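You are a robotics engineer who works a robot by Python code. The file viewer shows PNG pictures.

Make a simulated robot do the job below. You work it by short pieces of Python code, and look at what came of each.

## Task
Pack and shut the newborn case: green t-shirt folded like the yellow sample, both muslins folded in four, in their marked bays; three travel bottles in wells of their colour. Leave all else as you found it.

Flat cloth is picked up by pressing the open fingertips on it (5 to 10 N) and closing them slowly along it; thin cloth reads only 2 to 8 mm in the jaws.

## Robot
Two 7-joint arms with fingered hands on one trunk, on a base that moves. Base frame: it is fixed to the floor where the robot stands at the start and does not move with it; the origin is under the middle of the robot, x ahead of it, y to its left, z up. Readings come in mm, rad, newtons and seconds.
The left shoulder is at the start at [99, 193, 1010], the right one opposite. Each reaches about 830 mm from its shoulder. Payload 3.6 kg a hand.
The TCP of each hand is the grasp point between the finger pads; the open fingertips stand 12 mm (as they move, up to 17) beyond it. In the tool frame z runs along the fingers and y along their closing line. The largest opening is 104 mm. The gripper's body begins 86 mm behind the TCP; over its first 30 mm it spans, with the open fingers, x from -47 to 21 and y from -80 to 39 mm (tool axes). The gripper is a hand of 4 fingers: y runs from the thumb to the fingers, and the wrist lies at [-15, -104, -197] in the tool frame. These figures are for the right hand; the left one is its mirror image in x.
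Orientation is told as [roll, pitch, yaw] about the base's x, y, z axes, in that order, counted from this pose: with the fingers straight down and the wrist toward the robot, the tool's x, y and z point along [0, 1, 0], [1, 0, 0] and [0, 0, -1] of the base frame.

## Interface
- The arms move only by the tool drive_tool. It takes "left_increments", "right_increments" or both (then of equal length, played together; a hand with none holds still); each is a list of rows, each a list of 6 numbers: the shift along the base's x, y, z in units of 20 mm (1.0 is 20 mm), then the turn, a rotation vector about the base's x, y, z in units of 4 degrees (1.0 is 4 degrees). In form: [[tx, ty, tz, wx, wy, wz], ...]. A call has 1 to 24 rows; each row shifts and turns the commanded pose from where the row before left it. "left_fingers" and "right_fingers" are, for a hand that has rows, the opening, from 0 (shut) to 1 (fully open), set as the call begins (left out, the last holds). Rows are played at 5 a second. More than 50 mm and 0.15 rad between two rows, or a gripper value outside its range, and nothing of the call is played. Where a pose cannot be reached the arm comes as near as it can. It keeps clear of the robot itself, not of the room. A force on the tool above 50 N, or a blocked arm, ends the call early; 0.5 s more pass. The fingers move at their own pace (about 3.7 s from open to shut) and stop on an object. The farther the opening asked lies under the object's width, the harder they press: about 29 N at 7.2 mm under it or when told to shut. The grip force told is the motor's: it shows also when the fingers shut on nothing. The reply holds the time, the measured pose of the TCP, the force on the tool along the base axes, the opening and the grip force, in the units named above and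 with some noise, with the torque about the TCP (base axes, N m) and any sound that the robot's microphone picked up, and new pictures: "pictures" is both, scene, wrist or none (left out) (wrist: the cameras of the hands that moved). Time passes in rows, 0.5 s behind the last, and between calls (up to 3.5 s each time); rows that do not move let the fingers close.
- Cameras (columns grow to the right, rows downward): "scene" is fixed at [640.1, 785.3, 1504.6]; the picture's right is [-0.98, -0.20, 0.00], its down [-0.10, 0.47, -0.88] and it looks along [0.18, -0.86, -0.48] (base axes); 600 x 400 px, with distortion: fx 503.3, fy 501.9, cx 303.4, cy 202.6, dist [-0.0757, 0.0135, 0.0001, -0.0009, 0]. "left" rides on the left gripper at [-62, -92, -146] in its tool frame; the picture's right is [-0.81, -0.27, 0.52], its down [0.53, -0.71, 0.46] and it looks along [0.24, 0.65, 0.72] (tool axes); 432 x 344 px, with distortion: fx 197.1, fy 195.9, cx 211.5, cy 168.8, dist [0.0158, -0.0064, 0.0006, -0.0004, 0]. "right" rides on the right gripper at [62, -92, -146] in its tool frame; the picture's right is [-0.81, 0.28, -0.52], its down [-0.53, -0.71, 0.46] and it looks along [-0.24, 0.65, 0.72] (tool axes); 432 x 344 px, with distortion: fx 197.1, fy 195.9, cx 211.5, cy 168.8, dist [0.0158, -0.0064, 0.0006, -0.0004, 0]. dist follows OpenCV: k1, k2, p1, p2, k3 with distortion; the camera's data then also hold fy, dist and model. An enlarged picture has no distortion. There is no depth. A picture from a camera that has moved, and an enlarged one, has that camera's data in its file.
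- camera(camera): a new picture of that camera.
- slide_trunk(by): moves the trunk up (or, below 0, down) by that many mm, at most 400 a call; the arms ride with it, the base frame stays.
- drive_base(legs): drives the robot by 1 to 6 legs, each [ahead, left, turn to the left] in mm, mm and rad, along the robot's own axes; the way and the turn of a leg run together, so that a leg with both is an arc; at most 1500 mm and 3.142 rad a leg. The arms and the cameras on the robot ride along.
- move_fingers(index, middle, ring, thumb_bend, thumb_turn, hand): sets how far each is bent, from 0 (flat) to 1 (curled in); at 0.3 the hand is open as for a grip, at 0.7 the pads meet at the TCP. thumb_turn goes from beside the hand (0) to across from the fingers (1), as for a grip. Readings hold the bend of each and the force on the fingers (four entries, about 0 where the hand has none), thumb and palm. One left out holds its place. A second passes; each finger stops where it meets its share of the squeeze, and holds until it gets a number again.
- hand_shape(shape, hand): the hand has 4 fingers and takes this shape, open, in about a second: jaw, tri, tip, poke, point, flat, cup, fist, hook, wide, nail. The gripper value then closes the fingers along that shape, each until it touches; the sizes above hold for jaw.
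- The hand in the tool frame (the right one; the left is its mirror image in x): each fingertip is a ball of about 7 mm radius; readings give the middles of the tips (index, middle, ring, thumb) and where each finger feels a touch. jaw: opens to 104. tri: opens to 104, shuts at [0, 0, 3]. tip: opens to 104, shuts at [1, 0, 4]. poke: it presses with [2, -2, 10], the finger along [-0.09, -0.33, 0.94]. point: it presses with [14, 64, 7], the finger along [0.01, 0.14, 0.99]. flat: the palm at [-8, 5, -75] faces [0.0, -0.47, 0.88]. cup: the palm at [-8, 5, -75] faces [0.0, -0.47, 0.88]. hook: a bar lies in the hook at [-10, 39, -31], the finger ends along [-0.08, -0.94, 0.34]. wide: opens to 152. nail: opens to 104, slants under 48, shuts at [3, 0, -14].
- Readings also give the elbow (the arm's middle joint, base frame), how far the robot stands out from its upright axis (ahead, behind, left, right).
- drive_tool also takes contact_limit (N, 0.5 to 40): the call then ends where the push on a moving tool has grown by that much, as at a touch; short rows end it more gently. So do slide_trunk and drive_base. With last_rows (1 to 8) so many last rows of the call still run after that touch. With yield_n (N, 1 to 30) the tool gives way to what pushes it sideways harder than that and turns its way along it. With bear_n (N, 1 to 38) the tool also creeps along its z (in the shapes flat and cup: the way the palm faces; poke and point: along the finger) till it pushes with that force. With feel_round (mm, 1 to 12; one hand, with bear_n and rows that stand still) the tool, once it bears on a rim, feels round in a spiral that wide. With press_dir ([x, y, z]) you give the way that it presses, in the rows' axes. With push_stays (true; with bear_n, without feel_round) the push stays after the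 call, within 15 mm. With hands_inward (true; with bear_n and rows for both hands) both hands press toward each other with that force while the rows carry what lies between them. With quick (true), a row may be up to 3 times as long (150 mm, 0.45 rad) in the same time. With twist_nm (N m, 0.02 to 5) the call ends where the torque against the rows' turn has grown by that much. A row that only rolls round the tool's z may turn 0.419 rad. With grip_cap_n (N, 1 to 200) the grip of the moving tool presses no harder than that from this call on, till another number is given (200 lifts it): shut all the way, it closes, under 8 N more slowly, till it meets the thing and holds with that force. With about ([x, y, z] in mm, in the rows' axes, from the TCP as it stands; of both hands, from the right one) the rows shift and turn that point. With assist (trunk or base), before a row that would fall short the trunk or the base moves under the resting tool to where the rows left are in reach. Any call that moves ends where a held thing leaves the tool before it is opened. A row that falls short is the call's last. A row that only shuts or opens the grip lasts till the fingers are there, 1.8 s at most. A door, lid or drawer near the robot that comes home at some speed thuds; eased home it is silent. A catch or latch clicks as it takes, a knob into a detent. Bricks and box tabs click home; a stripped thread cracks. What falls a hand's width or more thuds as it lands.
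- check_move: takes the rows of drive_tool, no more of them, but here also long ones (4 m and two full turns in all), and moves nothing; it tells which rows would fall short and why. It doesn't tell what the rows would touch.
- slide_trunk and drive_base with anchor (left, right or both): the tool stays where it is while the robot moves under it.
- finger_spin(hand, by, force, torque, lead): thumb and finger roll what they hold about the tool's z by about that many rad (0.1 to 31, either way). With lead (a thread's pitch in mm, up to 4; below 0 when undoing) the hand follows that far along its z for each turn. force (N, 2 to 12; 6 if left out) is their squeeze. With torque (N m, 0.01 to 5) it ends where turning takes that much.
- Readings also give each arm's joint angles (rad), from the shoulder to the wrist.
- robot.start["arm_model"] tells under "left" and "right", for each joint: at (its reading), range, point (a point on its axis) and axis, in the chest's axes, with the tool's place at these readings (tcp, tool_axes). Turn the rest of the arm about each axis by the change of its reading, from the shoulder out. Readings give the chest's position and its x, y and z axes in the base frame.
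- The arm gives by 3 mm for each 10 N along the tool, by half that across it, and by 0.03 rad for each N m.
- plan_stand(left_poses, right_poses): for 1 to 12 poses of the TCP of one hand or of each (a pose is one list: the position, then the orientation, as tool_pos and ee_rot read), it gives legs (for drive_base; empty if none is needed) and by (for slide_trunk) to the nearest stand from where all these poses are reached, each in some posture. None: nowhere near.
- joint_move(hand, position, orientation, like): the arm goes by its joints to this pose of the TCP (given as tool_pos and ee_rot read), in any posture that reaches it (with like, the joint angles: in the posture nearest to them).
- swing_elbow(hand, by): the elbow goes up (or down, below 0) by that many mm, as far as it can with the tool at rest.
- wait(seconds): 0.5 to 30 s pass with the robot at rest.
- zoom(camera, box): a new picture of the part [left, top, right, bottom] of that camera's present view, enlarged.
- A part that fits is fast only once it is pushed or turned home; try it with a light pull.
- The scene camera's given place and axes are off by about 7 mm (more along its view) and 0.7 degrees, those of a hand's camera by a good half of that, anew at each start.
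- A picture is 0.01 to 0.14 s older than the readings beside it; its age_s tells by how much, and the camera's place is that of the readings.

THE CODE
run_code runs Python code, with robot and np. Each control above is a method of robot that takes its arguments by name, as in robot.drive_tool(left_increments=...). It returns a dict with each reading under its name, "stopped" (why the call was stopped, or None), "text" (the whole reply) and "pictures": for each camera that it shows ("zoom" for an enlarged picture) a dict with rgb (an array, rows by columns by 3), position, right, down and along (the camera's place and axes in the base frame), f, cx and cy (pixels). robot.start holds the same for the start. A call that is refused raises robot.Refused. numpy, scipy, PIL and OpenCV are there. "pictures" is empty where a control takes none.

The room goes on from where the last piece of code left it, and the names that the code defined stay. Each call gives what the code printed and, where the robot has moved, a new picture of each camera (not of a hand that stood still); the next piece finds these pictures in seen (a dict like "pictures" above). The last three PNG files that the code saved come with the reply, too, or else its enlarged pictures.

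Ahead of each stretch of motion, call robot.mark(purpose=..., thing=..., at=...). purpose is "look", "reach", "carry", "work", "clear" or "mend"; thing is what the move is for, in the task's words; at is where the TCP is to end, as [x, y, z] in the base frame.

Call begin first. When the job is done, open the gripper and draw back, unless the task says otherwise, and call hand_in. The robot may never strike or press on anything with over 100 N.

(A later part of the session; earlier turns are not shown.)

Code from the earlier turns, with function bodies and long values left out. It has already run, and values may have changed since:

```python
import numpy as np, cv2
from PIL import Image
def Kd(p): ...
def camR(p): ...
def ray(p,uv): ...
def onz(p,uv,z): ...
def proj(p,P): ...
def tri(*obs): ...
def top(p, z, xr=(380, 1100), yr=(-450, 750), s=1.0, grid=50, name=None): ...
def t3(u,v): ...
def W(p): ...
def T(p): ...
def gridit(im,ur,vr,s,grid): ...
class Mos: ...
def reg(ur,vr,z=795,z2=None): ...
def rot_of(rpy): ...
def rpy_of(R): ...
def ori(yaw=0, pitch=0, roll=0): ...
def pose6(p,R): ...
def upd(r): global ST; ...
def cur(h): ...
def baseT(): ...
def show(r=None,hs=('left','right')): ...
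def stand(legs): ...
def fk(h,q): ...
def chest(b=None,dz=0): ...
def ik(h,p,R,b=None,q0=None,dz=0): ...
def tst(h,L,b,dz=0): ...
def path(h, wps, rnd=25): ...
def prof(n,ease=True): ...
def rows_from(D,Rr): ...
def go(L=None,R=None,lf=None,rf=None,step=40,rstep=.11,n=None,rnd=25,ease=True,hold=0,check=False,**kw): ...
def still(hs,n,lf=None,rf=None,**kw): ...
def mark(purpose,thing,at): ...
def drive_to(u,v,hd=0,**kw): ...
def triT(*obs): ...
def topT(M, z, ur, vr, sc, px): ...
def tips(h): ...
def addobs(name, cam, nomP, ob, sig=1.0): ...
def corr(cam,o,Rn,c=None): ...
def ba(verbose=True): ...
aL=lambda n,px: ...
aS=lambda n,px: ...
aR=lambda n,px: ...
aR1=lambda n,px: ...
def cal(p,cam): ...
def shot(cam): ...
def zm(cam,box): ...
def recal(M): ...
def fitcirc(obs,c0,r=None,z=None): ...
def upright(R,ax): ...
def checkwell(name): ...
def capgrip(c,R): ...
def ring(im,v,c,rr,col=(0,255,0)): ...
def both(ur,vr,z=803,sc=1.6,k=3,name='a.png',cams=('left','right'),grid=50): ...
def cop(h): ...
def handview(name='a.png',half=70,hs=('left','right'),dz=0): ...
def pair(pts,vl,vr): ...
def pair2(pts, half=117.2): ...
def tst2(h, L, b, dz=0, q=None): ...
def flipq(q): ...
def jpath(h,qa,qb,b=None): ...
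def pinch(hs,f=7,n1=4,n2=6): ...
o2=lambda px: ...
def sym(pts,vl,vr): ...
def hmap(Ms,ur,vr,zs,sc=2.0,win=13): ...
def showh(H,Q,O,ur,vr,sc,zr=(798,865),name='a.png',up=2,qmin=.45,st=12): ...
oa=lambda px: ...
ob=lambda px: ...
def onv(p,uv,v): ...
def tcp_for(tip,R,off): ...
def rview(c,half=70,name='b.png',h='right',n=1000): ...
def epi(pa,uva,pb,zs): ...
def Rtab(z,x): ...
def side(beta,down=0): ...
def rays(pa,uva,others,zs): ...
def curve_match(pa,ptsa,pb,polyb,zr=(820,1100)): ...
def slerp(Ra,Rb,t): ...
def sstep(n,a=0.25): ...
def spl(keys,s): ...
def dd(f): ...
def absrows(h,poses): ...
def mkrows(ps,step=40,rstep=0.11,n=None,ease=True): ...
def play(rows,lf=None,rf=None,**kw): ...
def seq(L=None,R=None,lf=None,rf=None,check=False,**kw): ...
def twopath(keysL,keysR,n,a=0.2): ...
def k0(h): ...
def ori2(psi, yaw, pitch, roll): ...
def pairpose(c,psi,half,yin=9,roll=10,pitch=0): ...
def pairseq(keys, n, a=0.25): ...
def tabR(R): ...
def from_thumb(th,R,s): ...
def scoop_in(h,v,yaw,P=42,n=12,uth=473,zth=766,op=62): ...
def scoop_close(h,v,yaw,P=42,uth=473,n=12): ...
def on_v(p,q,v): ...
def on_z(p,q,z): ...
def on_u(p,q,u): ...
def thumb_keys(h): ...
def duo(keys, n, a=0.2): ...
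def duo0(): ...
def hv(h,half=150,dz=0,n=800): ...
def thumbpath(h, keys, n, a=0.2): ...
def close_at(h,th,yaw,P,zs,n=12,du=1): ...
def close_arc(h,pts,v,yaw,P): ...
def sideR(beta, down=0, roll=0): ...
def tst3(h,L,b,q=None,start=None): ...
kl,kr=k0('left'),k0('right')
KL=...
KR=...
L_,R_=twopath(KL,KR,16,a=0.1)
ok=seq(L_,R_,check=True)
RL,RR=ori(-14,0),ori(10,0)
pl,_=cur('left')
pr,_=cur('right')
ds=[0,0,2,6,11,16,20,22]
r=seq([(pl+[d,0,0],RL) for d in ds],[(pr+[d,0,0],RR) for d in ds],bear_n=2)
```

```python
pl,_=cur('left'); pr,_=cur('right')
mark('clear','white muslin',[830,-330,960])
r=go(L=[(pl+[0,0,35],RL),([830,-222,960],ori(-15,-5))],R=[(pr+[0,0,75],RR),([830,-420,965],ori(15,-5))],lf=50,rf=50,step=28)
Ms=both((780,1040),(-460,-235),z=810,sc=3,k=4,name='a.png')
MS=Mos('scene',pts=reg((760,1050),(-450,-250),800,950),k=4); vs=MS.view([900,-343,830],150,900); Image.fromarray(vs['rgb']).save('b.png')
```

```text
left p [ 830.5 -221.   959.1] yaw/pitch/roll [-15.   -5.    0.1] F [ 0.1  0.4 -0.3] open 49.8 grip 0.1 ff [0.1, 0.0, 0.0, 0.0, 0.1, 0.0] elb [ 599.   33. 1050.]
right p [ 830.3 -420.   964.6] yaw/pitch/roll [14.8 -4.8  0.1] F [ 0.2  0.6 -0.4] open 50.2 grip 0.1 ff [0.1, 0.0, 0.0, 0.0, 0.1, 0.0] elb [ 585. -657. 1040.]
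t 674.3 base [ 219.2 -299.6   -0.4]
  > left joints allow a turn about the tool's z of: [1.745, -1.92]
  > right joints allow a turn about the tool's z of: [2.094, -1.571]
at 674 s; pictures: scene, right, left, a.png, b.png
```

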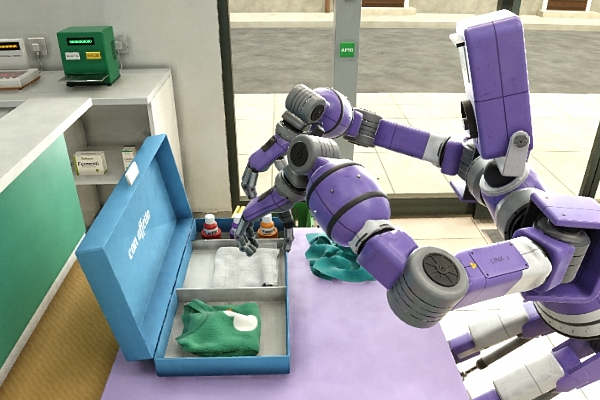

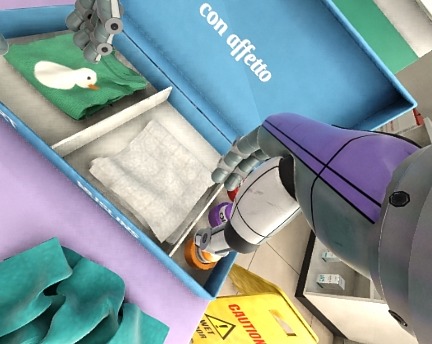

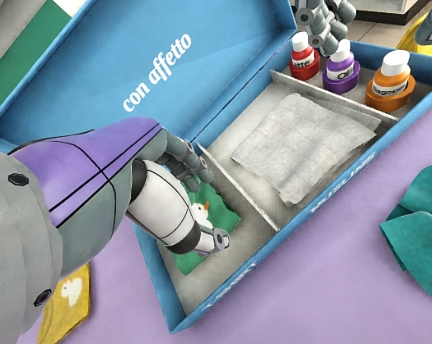

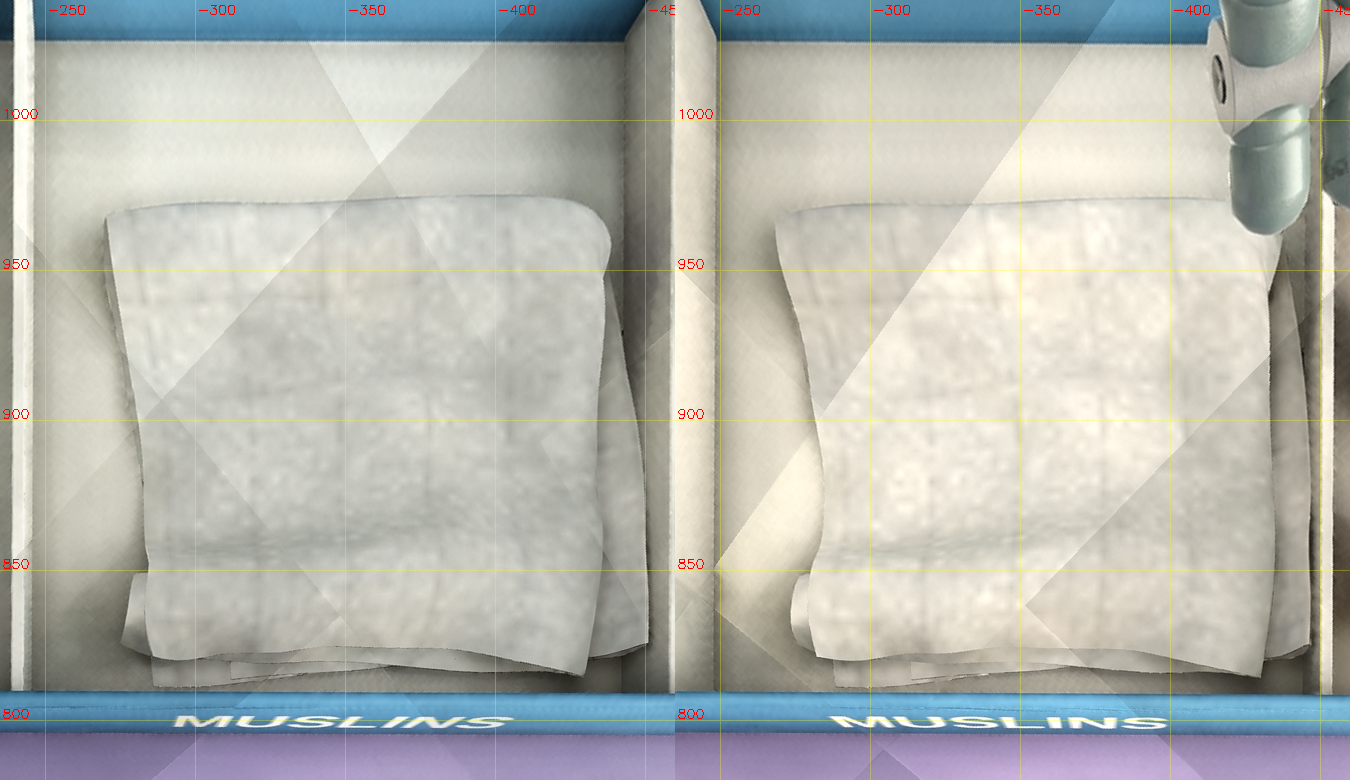

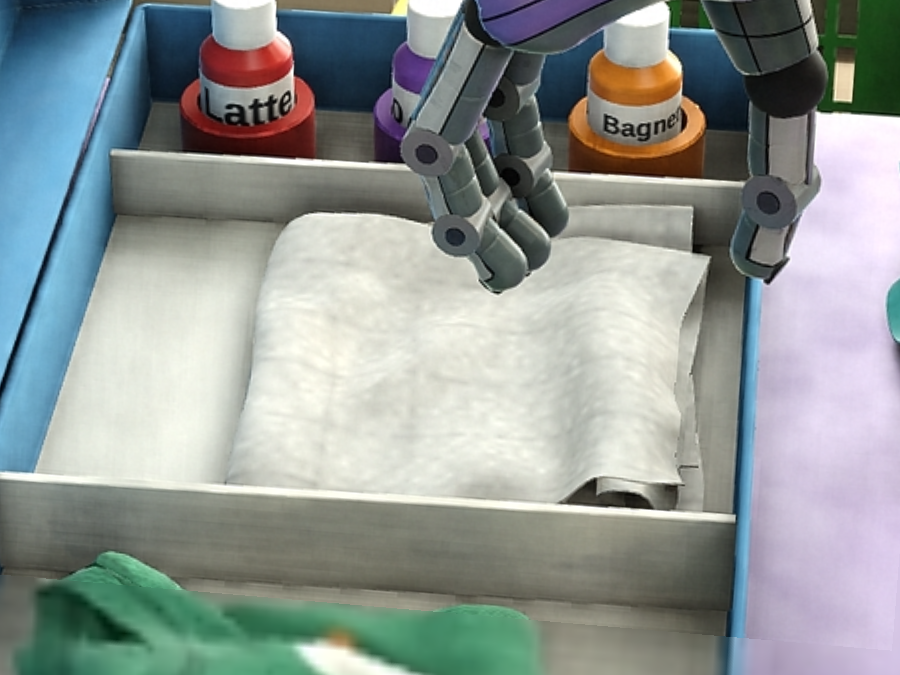

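```python
mark('reach','teal muslin',[560,-420,960])
r=drive_to(-55,-405,0)
Ms=both((490,780),(-560,-280),z=803,sc=2.8,k=4,name='a.png')
MS=Mos('scene',pts=reg((490,780),(-560,-280),800,850),k=6); vs=MS.view([620,-420,815],170,1000); Image.fromarray(vs['rgb']).save('b.png')
```

```text
left p [ 550.2 -319.3  959.3] yaw/pitch/roll [-14.4  -5.    0.1] F [-0.1  0.3  0. ] open 49.8 grip 0.0 ff [0.0, 0.1, 0.0, 0.0, 0.0, 0.0] elb [ 316.  -67. 1049.]
right p [ 551.8 -518.6  965.3] yaw/pitch/roll [15.7 -5.1  0.1] F [ 0.1  0.6 -0.2] open 50.2 grip 0.0 ff [0.0, 0.1, 0.1, 0.0, 0.0, 0.0] elb [ 310. -757. 1040.]
t 676.6 base [-5.720e+01 -4.084e+02  2.000e-01]
at 677 s; pictures: scene, right, left, a.png, b.png
```

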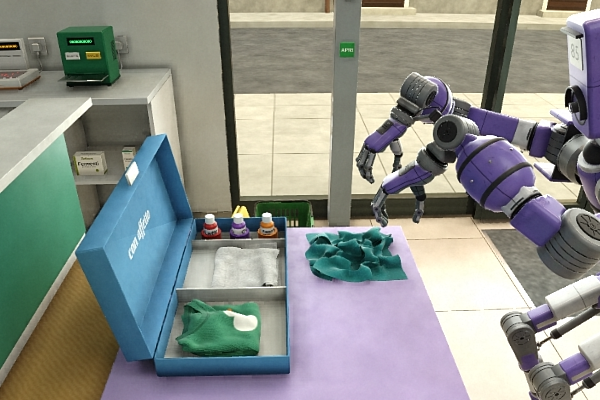

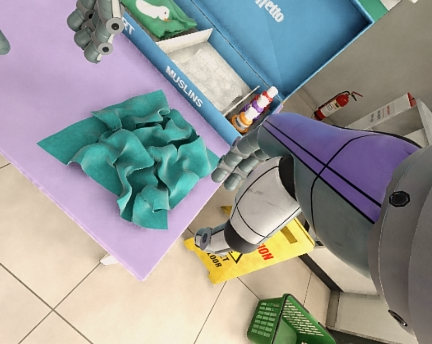

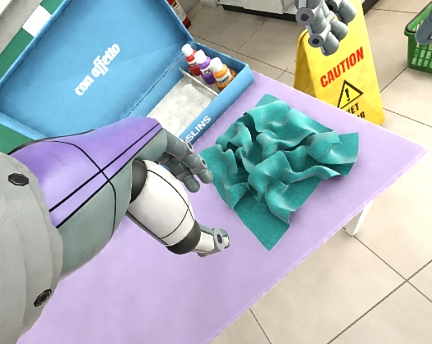

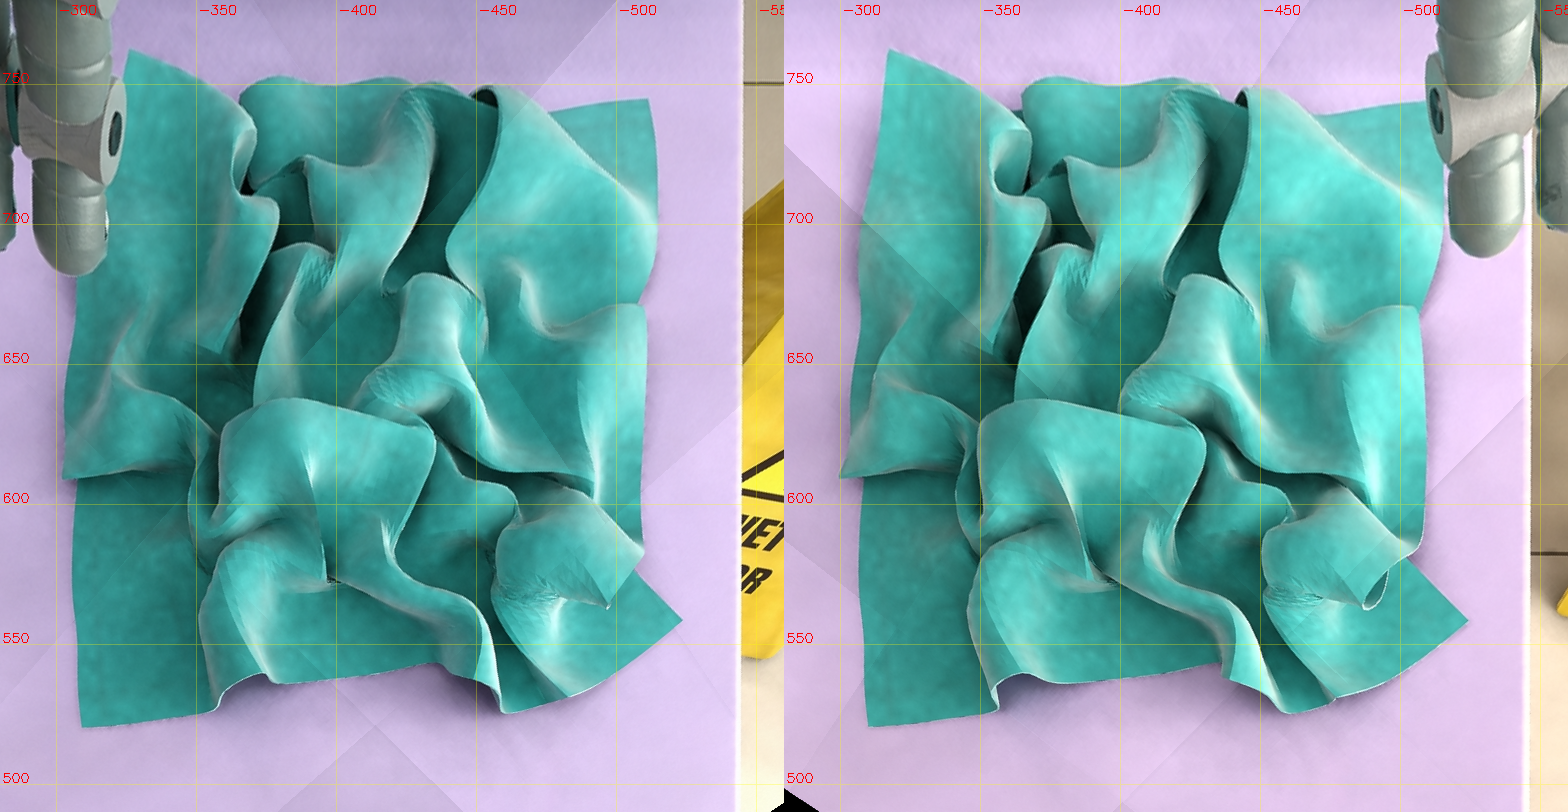

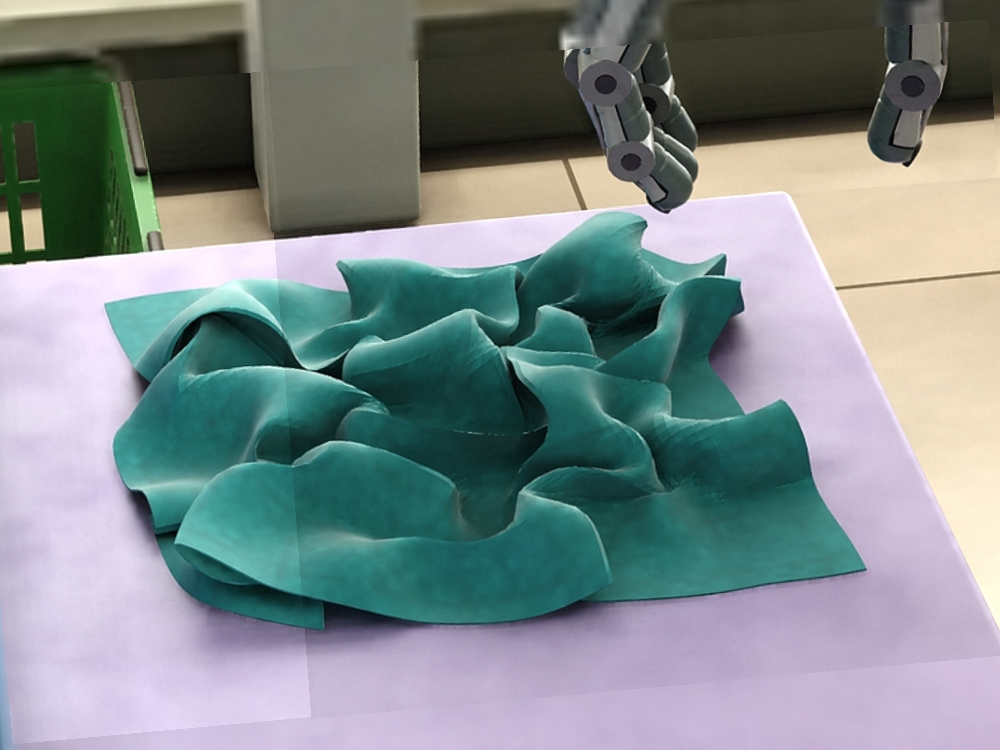

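```python
offL=np.array([2.5,32,3.7]); offR=np.array([-2.5,32,3.7])
RL=ori(-8,-8); RR=ori(32,-8)
pL=tcp_for([553,-329,812],RL,offL); pR=tcp_for([551,-491,812],RR,offR); print(pL,pR)
mark('reach','teal muslin, near corners',pL)
r=go(L=[(pL+[-2,0,50],RL),(pL,RL)],R=[(pR+[-12,-4,50],RR),(pR,RR)],step=26)
if not r['stopped']:
    r=still(['left','right'],4,bear_n=3); print(tips('left').round(1),tips('right').round(1))
    handview('c.png',half=80)
```

```text
[ 521.78180922 -327.13713834  820.11753109] [ 523.23845772 -505.39939093  820.11753109]
left p [ 522.8 -327.3  820.6] yaw/pitch/roll [-7.8 -7.9 -0. ] F [ 0.3  0.2 -0.1] open 49.8 grip 0.0 ff [0.1, 0.1, 0.1, 0.0, 0.1, 0.1] elb [309. -53. 983.]
right p [ 523.3 -505.5  820. ] yaw/pitch/roll [31.7 -7.8 -0.1] F [ 0.   0.4 -0.1] open 50.2 grip 0.0 ff [0.0, 0.0, 0.0, 0.0, 0.0, 0.0] elb [ 292. -780.  965.]
t 679.3 base [-5.750e+01 -4.087e+02  2.000e-01]
  > left joints allow a turn about the tool's z of: [2.269, -2.269]
  > right joints allow a turn about the tool's z of: [2.793, -1.745]
left p [ 522.5 -327.   816.5] yaw/pitch/roll [-7.8 -7.7 -0.1] F [0.2 0.3 3. ] open 49.4 grip 0.1 ff [0.0, 0.0, 0.0, 0.1, 0.0, 0.1] elb [309. -52. 980.]
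right p [ 522.8 -505.2  816.9] yaw/pitch/roll [31.7 -7.5 -0.1] F [0.1 0.4 2.5] open 50.2 grip 0.0 ff [0.1, 0.1, 0.0, 0.0, 0.1, 0.1] elb [ 291. -781.  963.]
t 680.6 base [-5.750e+01 -4.087e+02  2.000e-01]
  > left joints allow a turn about the tool's z of: [2.269, -2.269]
  > right joints allow a turn about the tool's z of: [2.793, -1.92]
[[ 553.1 -337.   808.3]
 [ 555.7 -319.7  809.4]
 [ 559.1 -303.5  812. ]
 [ 490.2 -322.   817.7]] [[ 545.6 -484.6  808.8]
 [ 555.2 -497.5  809.2]
 [ 564.7 -511.7  813.2]
 [ 494.7 -523.7  818.6]]
at 681 s; pictures: scene, right, left, c.png
```

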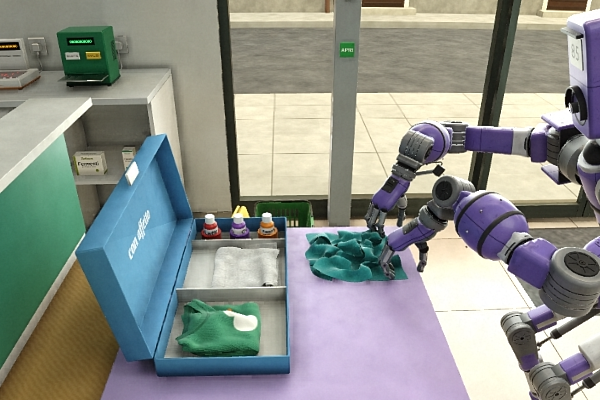

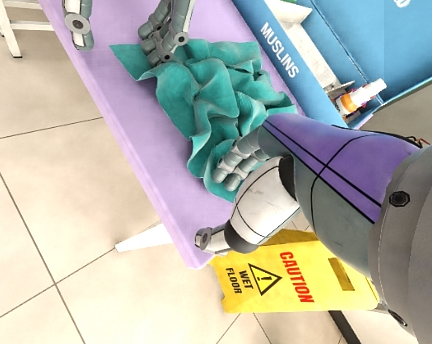

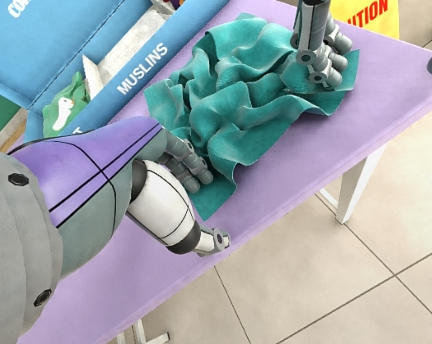

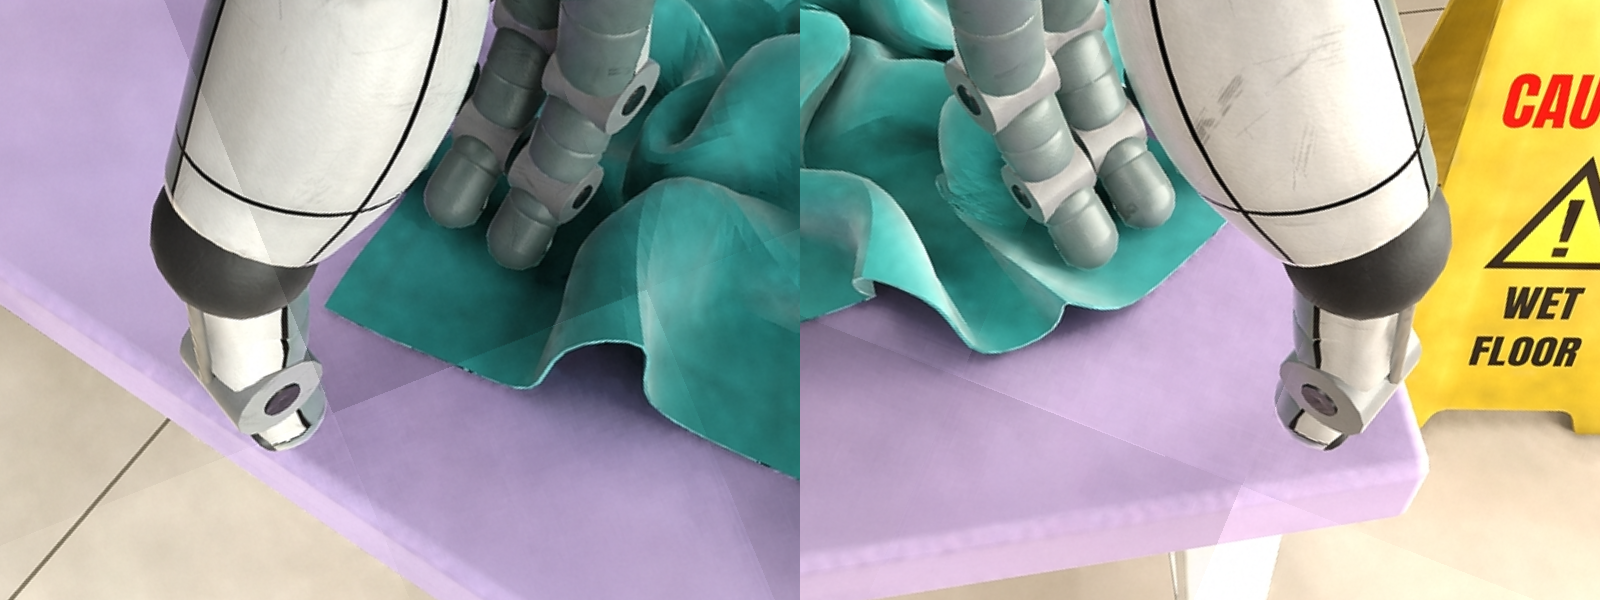

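```python
tl=tips('left')[:2].mean(0); tr=tips('right')[:2].mean(0); s=sstep(12,0.25)
L_=[];R_=[]
for t in s:
    R=ori(-8,-8); L_.append((tcp_for(tl+(np.array([494,-282,tl[2]])-tl)*t,R,offL),R))
    R=ori(32-38*t,-8); R_.append((tcp_for(tr+(np.array([496,-497,tr[2]])-tr)*t,R,offR),R))
ok=seq(L_,R_,check=True)
if ok:
    mark('work','teal muslin',L_[-1][0])
    r=seq(L_,R_,bear_n=3); print(tips('left').round(1),tips('right').round(1))
    handview('c.png',half=90)
    Ms=both((440,640),(-560,-240),z=803,sc=2.5,k=3,name='a.png')
```

```text
left 12 max step 8.1 max rot 0.007
right 12 max step 6.6 max rot 0.07
every row is in reach
left p [ 461.7 -280.4  816.6] yaw/pitch/roll [-8.1 -8.1  0. ] F [ 0.3 -0.5  1.9] open 49.8 grip 0.1 ff [0.1, 0.0, 0.1, 0.1, 0.0, 0.0] elb [267.   2. 977.]
right p [ 465.6 -491.3  817.4] yaw/pitch/roll [-5.7 -7.9  0.3] F [0.9 0.9 4.4] open 49.8 grip 0.2 ff [0.0, 0.0, 0.0, 0.1, 0.1, 0.0] elb [ 300. -767.  957.]
t 683.5 base [-5.750e+01 -4.087e+02  2.000e-01]
  > left joints allow a turn about the tool's z of: [3.491, -2.443]
  > right joints allow a turn about the tool's z of: [2.269, -3.84]
[[ 492.2 -290.5  808.2]
 [ 494.9 -273.3  809.3]
 [ 498.4 -257.1  811.9]
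 [ 429.4 -275.3  818. ]] [[ 498.1 -488.   808.8]
 [ 495.9 -504.9  809.4]
 [ 494.8 -521.9  813.3]
 [ 432.  -488.9  819.3]]
at 684 s; pictures: scene, right, left, c.png, a.png
```

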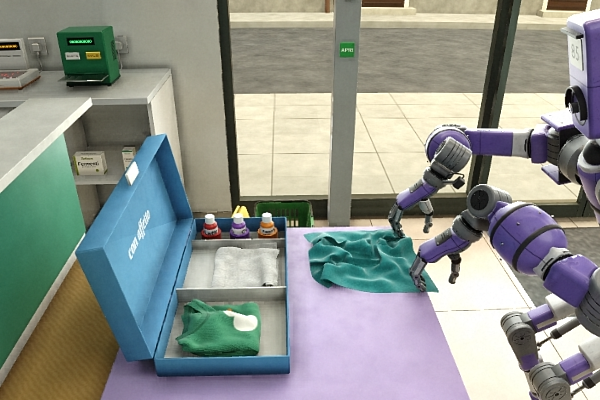

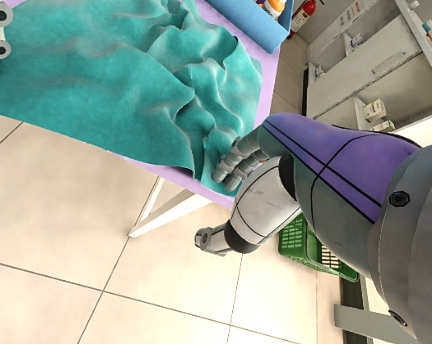

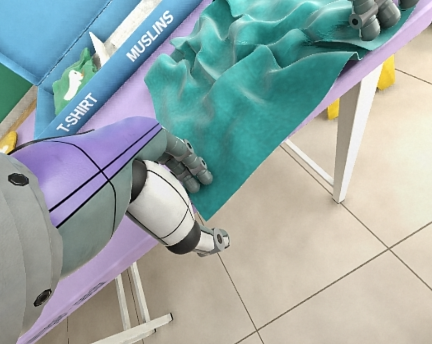

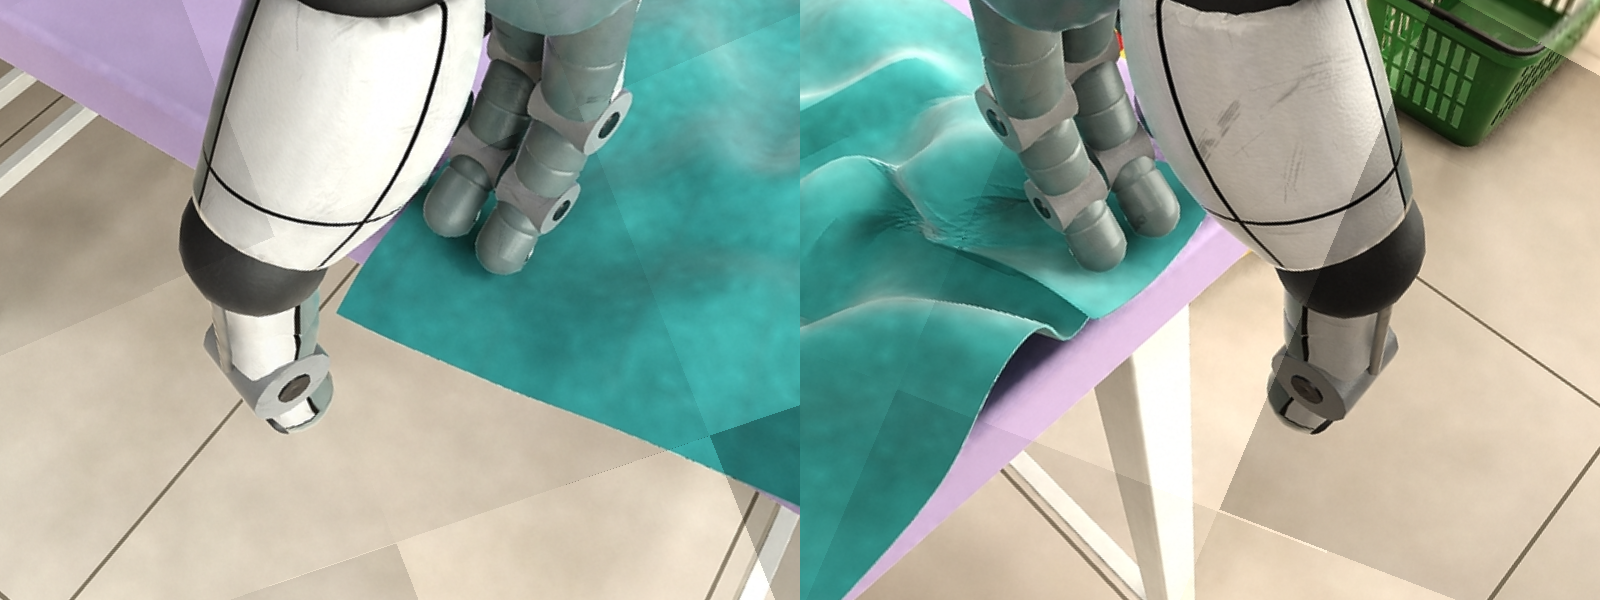

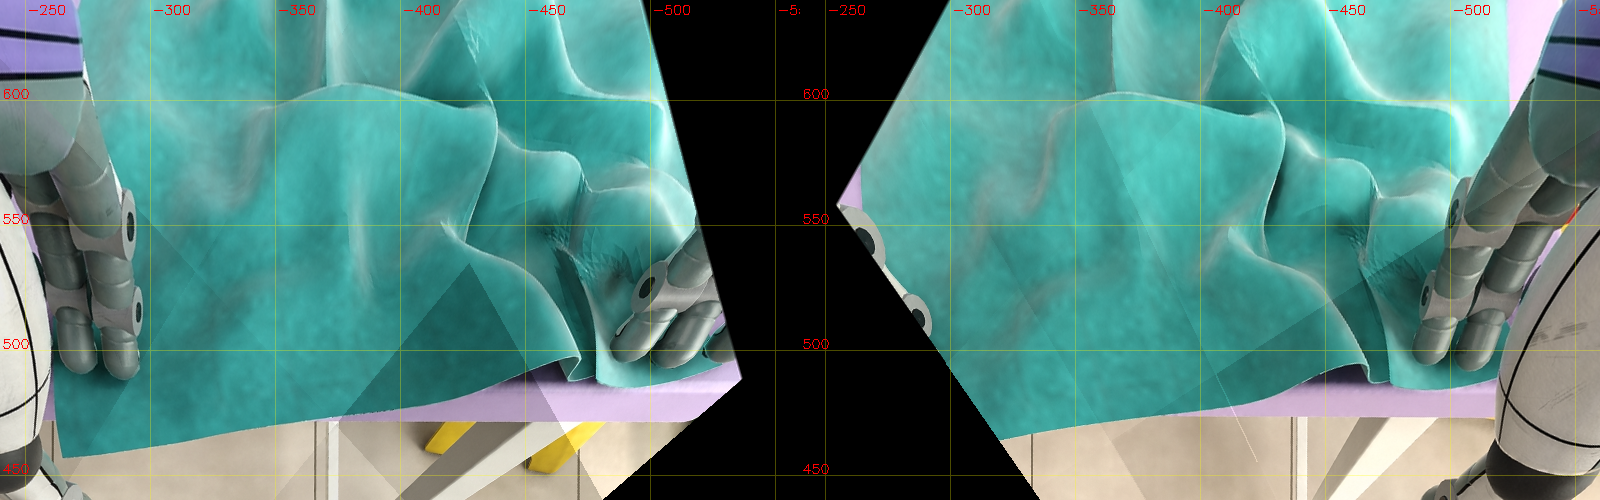

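```python
pr,Rr=cur('right'); RR=ori(-4,-8)
p1=tcp_for([530,-502,810.5],RR,offR)
mark('work','teal muslin, right corner',p1-[38,0,0])
r=go(R=[(pr+[3,0,18],None),(p1+[-3,0,20],RR),(p1,RR)],n=7,rnd=12)
pr,Rr=cur('right'); tr=tips('right')[:2].mean(0)
R_=[(pr,Rr)]*3
for t in sstep(8,0.25):
    R=ori(-4-8*t,-8); R_.append((tcp_for(tr+(np.array([493,-503,tr[2]])-tr)*t,R,offR),R))
r=seq(R=R_,bear_n=3); print(tips('right').round(1))
handview('c.png',half=90)
Ms=both((440,640),(-560,-240),z=803,sc=2.5,k=3,name='a.png')
```

```text
right p [ 499.2 -496.9  818.7] yaw/pitch/roll [-3.9 -8.4 -0.1] F [-0.1  0.4  4.7] open 49.0 grip 0.0 ff [0.0, 0.0, 0.0, 0.1, 0.1, 0.0] elb [ 305. -761.  958.]
t 685.4 base [-5.750e+01 -4.087e+02  2.000e-01]
  > right joints allow a turn about the tool's z of: [2.443, -2.618]
right p [ 463.  -494.8  818.2] yaw/pitch/roll [-12.1  -8.1   0. ] F [0.5 0.7 0.5] open 49.8 grip 0.0 ff [0.1, 0.1, 0.0, 0.0, 0.0, 0.0] elb [ 303. -760.  953.]
t 688.1 base [-5.750e+01 -4.087e+02  2.000e-01]
  > right joints allow a turn about the tool's z of: [2.094, -4.014]
[[ 493.2 -494.7  810.7]
 [ 491.6 -511.7  810.2]
 [ 488.7 -528.4  814.1]
 [ 429.9 -488.6  820.2]]
at 688 s; pictures: scene, right, c.png, a.png
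```

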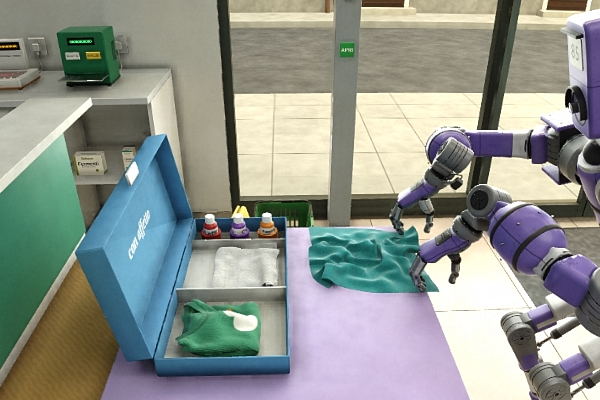

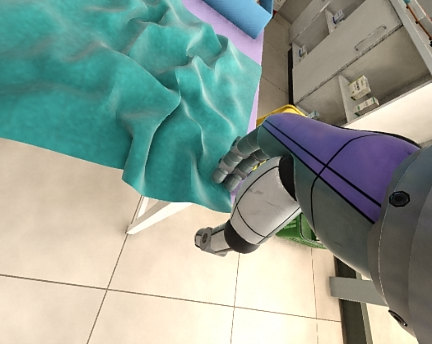

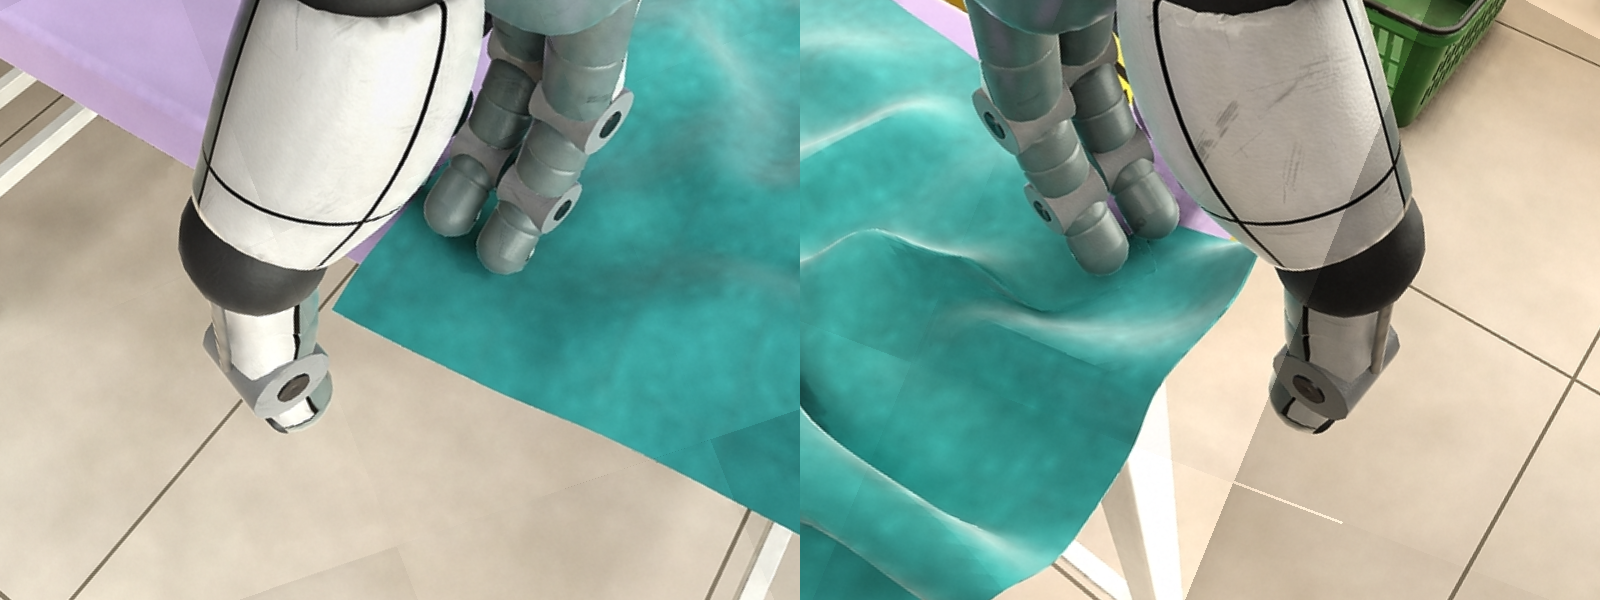

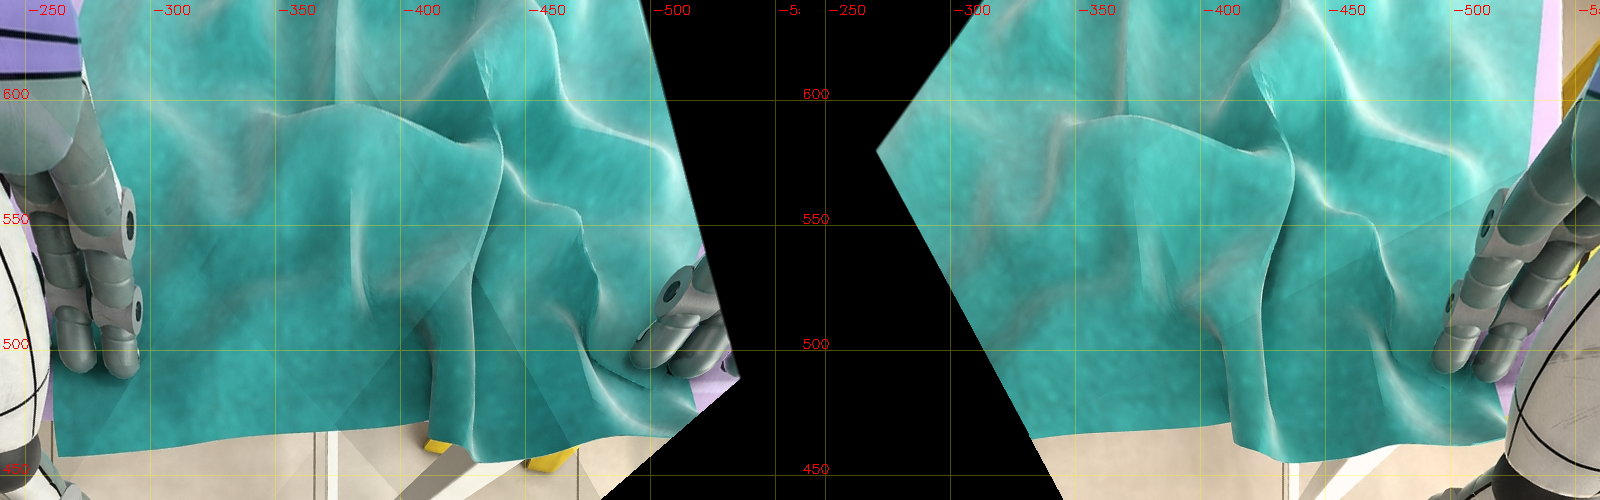

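```python
tl,_=thumb_keys('left'); tr,_=thumb_keys('right')
Lp=thumbpath('left',[[.12,tl[0]+1,tl[1],tl[2]+4,-8,-1,33],[.45,436,-269,800,-15,22,37],[.72,450,-271,780,-17,37,37.3],[1,476,-277,779,-17,40,37.3]],14)
Rp=thumbpath('right',[[.12,tr[0]+1,tr[1],tr[2]+4,-10,-1,33],[.45,436,-508,800,6,22,37],[.72,450,-513,780,15,37,37.3],[1,476,-507,779,17,40,37.3]],14)
ok=seq(Lp,Rp,check=True)
if ok:
    mark('reach','teal muslin, near corners',Lp[-1][0])
    r=seq(Lp,Rp,lf=60,rf=60)
    handview('c.png',half=70,dz=-8)
    MS=Mos('scene',pts=reg((440,560),(-540,-240),770,830),k=6); vs=MS.view([480,-390,800],130,1000); Image.fromarray(vs['rgb']).save('b.png')
```

```text
left 14 max step 7.5 max rot 0.118
right 14 max step 7.5 max rot 0.139
every row is in reach
left p [ 502.  -284.4  804.3] yaw/pitch/roll [-17.3  39.8   0.4] F [ 0.1  0.2 -0.4] open 60.4 grip 0.0 ff [0.1, 0.1, 0.0, 0.1, 0.1, 0.1] elb [184.  50. 915.]
right p [ 501.5 -499.7  805.3] yaw/pitch/roll [17.  40.1 -0.2] F [2.3 0.5 2.5] open 59.7 grip 0.1 ff [0.0, 0.0, 0.0, 0.0, 0.1, 0.0] elb [ 208. -845.  914.]
t 692.0 base [-5.750e+01 -4.087e+02  2.000e-01]
  > left joints allow a turn about the tool's z of: [1.222, -2.094]
  > right joints allow a turn about the tool's z of: [1.222, -1.396]
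at 692 s; pictures: scene, right, left, c.png, b.png
```

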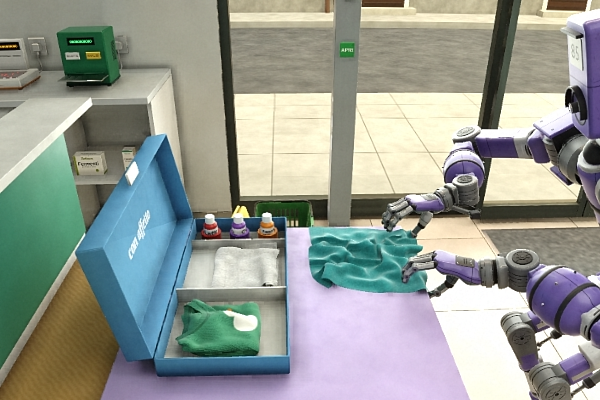

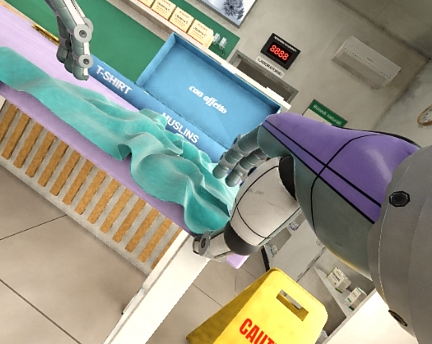

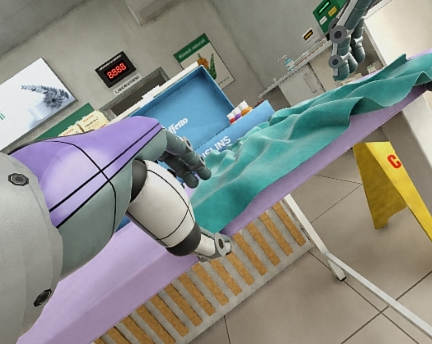

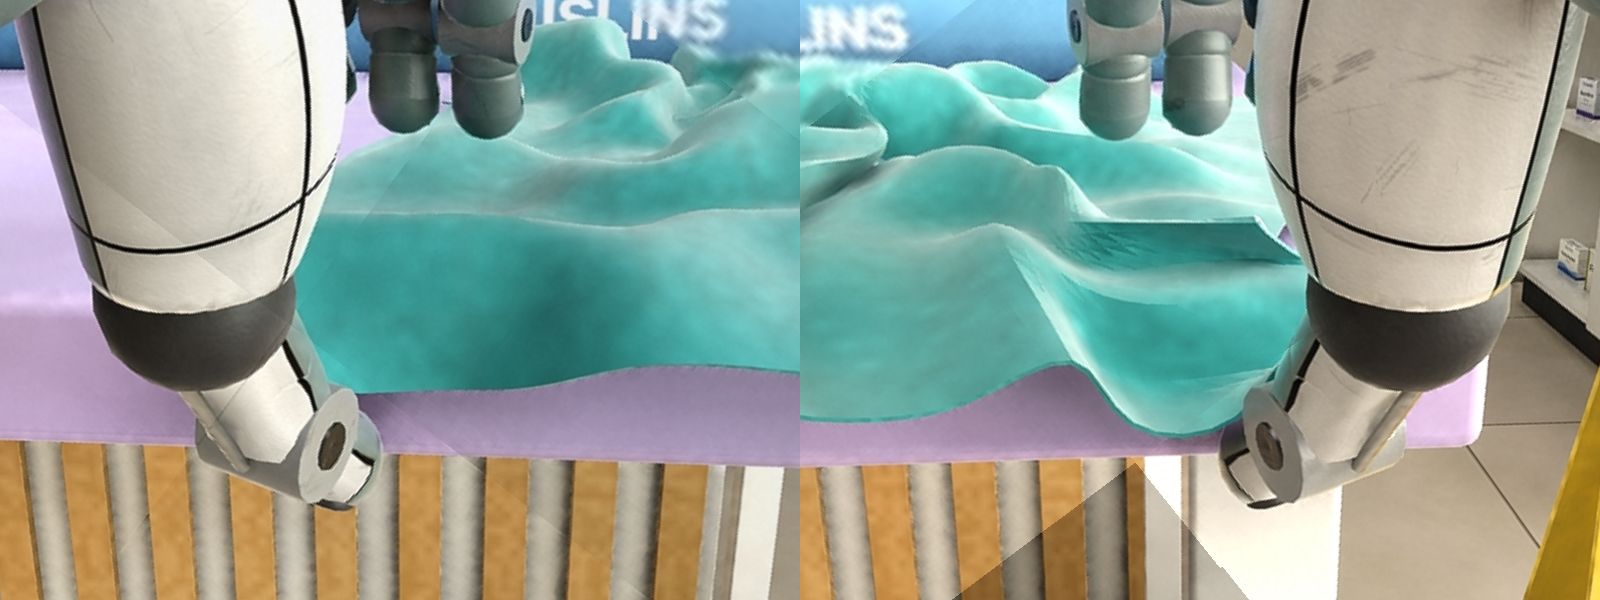

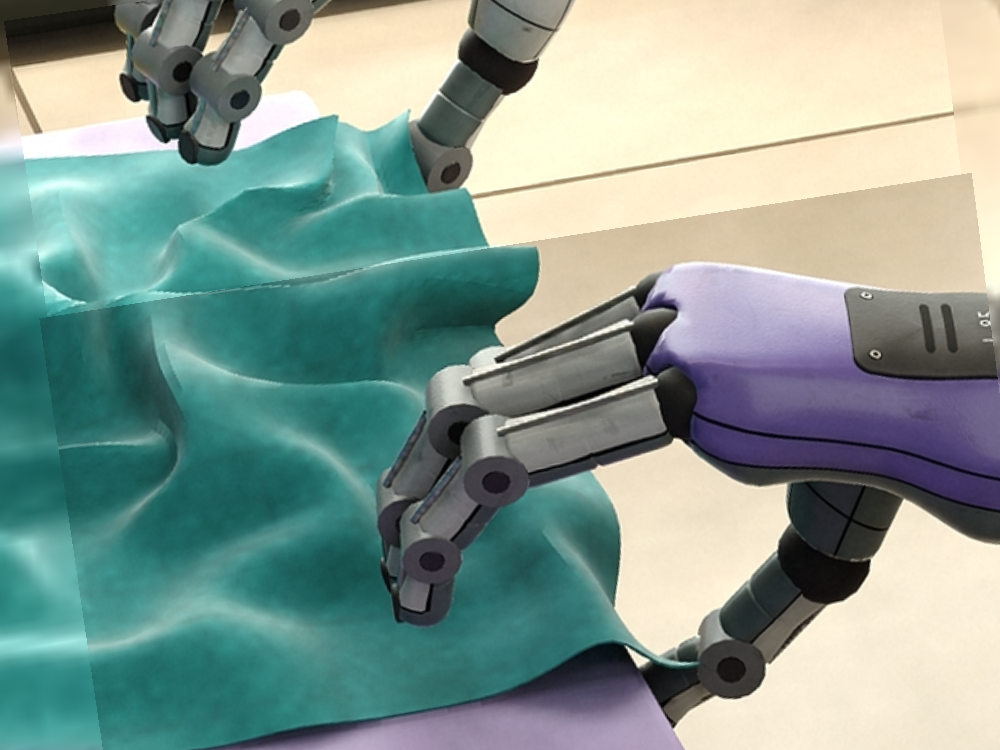

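```python
pts=[(476,783),(474,789),(472,795),(472,800),(473,803),(475,805),(476,805.5),(476,805.5),(476,805.5),(476,805.5),(476,805.5),(476,805.5),(476,805.5),(476,805.5)]
Lp=close_arc('left',pts,-277,-17,40); Rp=close_arc('right',pts,-506,17,40)
r=seq(Lp,Rp,lf=0,rf=0)
handview('c.png',half=55)
MS=Mos('scene',pts=reg((440,560),(-540,-240),770,830),k=6); vs=MS.view([480,-390,800],130,1000); Image.fromarray(vs['rgb']).save('b.png')
```

```text
left p [ 479.  -279.1  812.7] yaw/pitch/roll [-17.   39.9  -0.2] F [ 0.2  0.1 -0.1] open 0.0 grip 28.9 ff [0.1, 0.1, 0.0, 0.1, 0.0, 0.0] elb [169.  60. 920.]
right p [ 479.7 -504.7  812.4] yaw/pitch/roll [17.  39.6  0. ] F [2.6 0.8 3.4] open 1.5 grip 28.7 ff [0.0, 0.0, 0.0, 0.0, 0.0, 0.0] elb [ 198. -853.  922.]
t 695.3 base [-5.750e+01 -4.087e+02  2.000e-01]
  > left joints allow a turn about the tool's z of: [1.222, -1.222]
  > right joints allow a turn about the tool's z of: [1.92, -1.222]
at 695 s; pictures: scene, right, left, c.png, b.png
```

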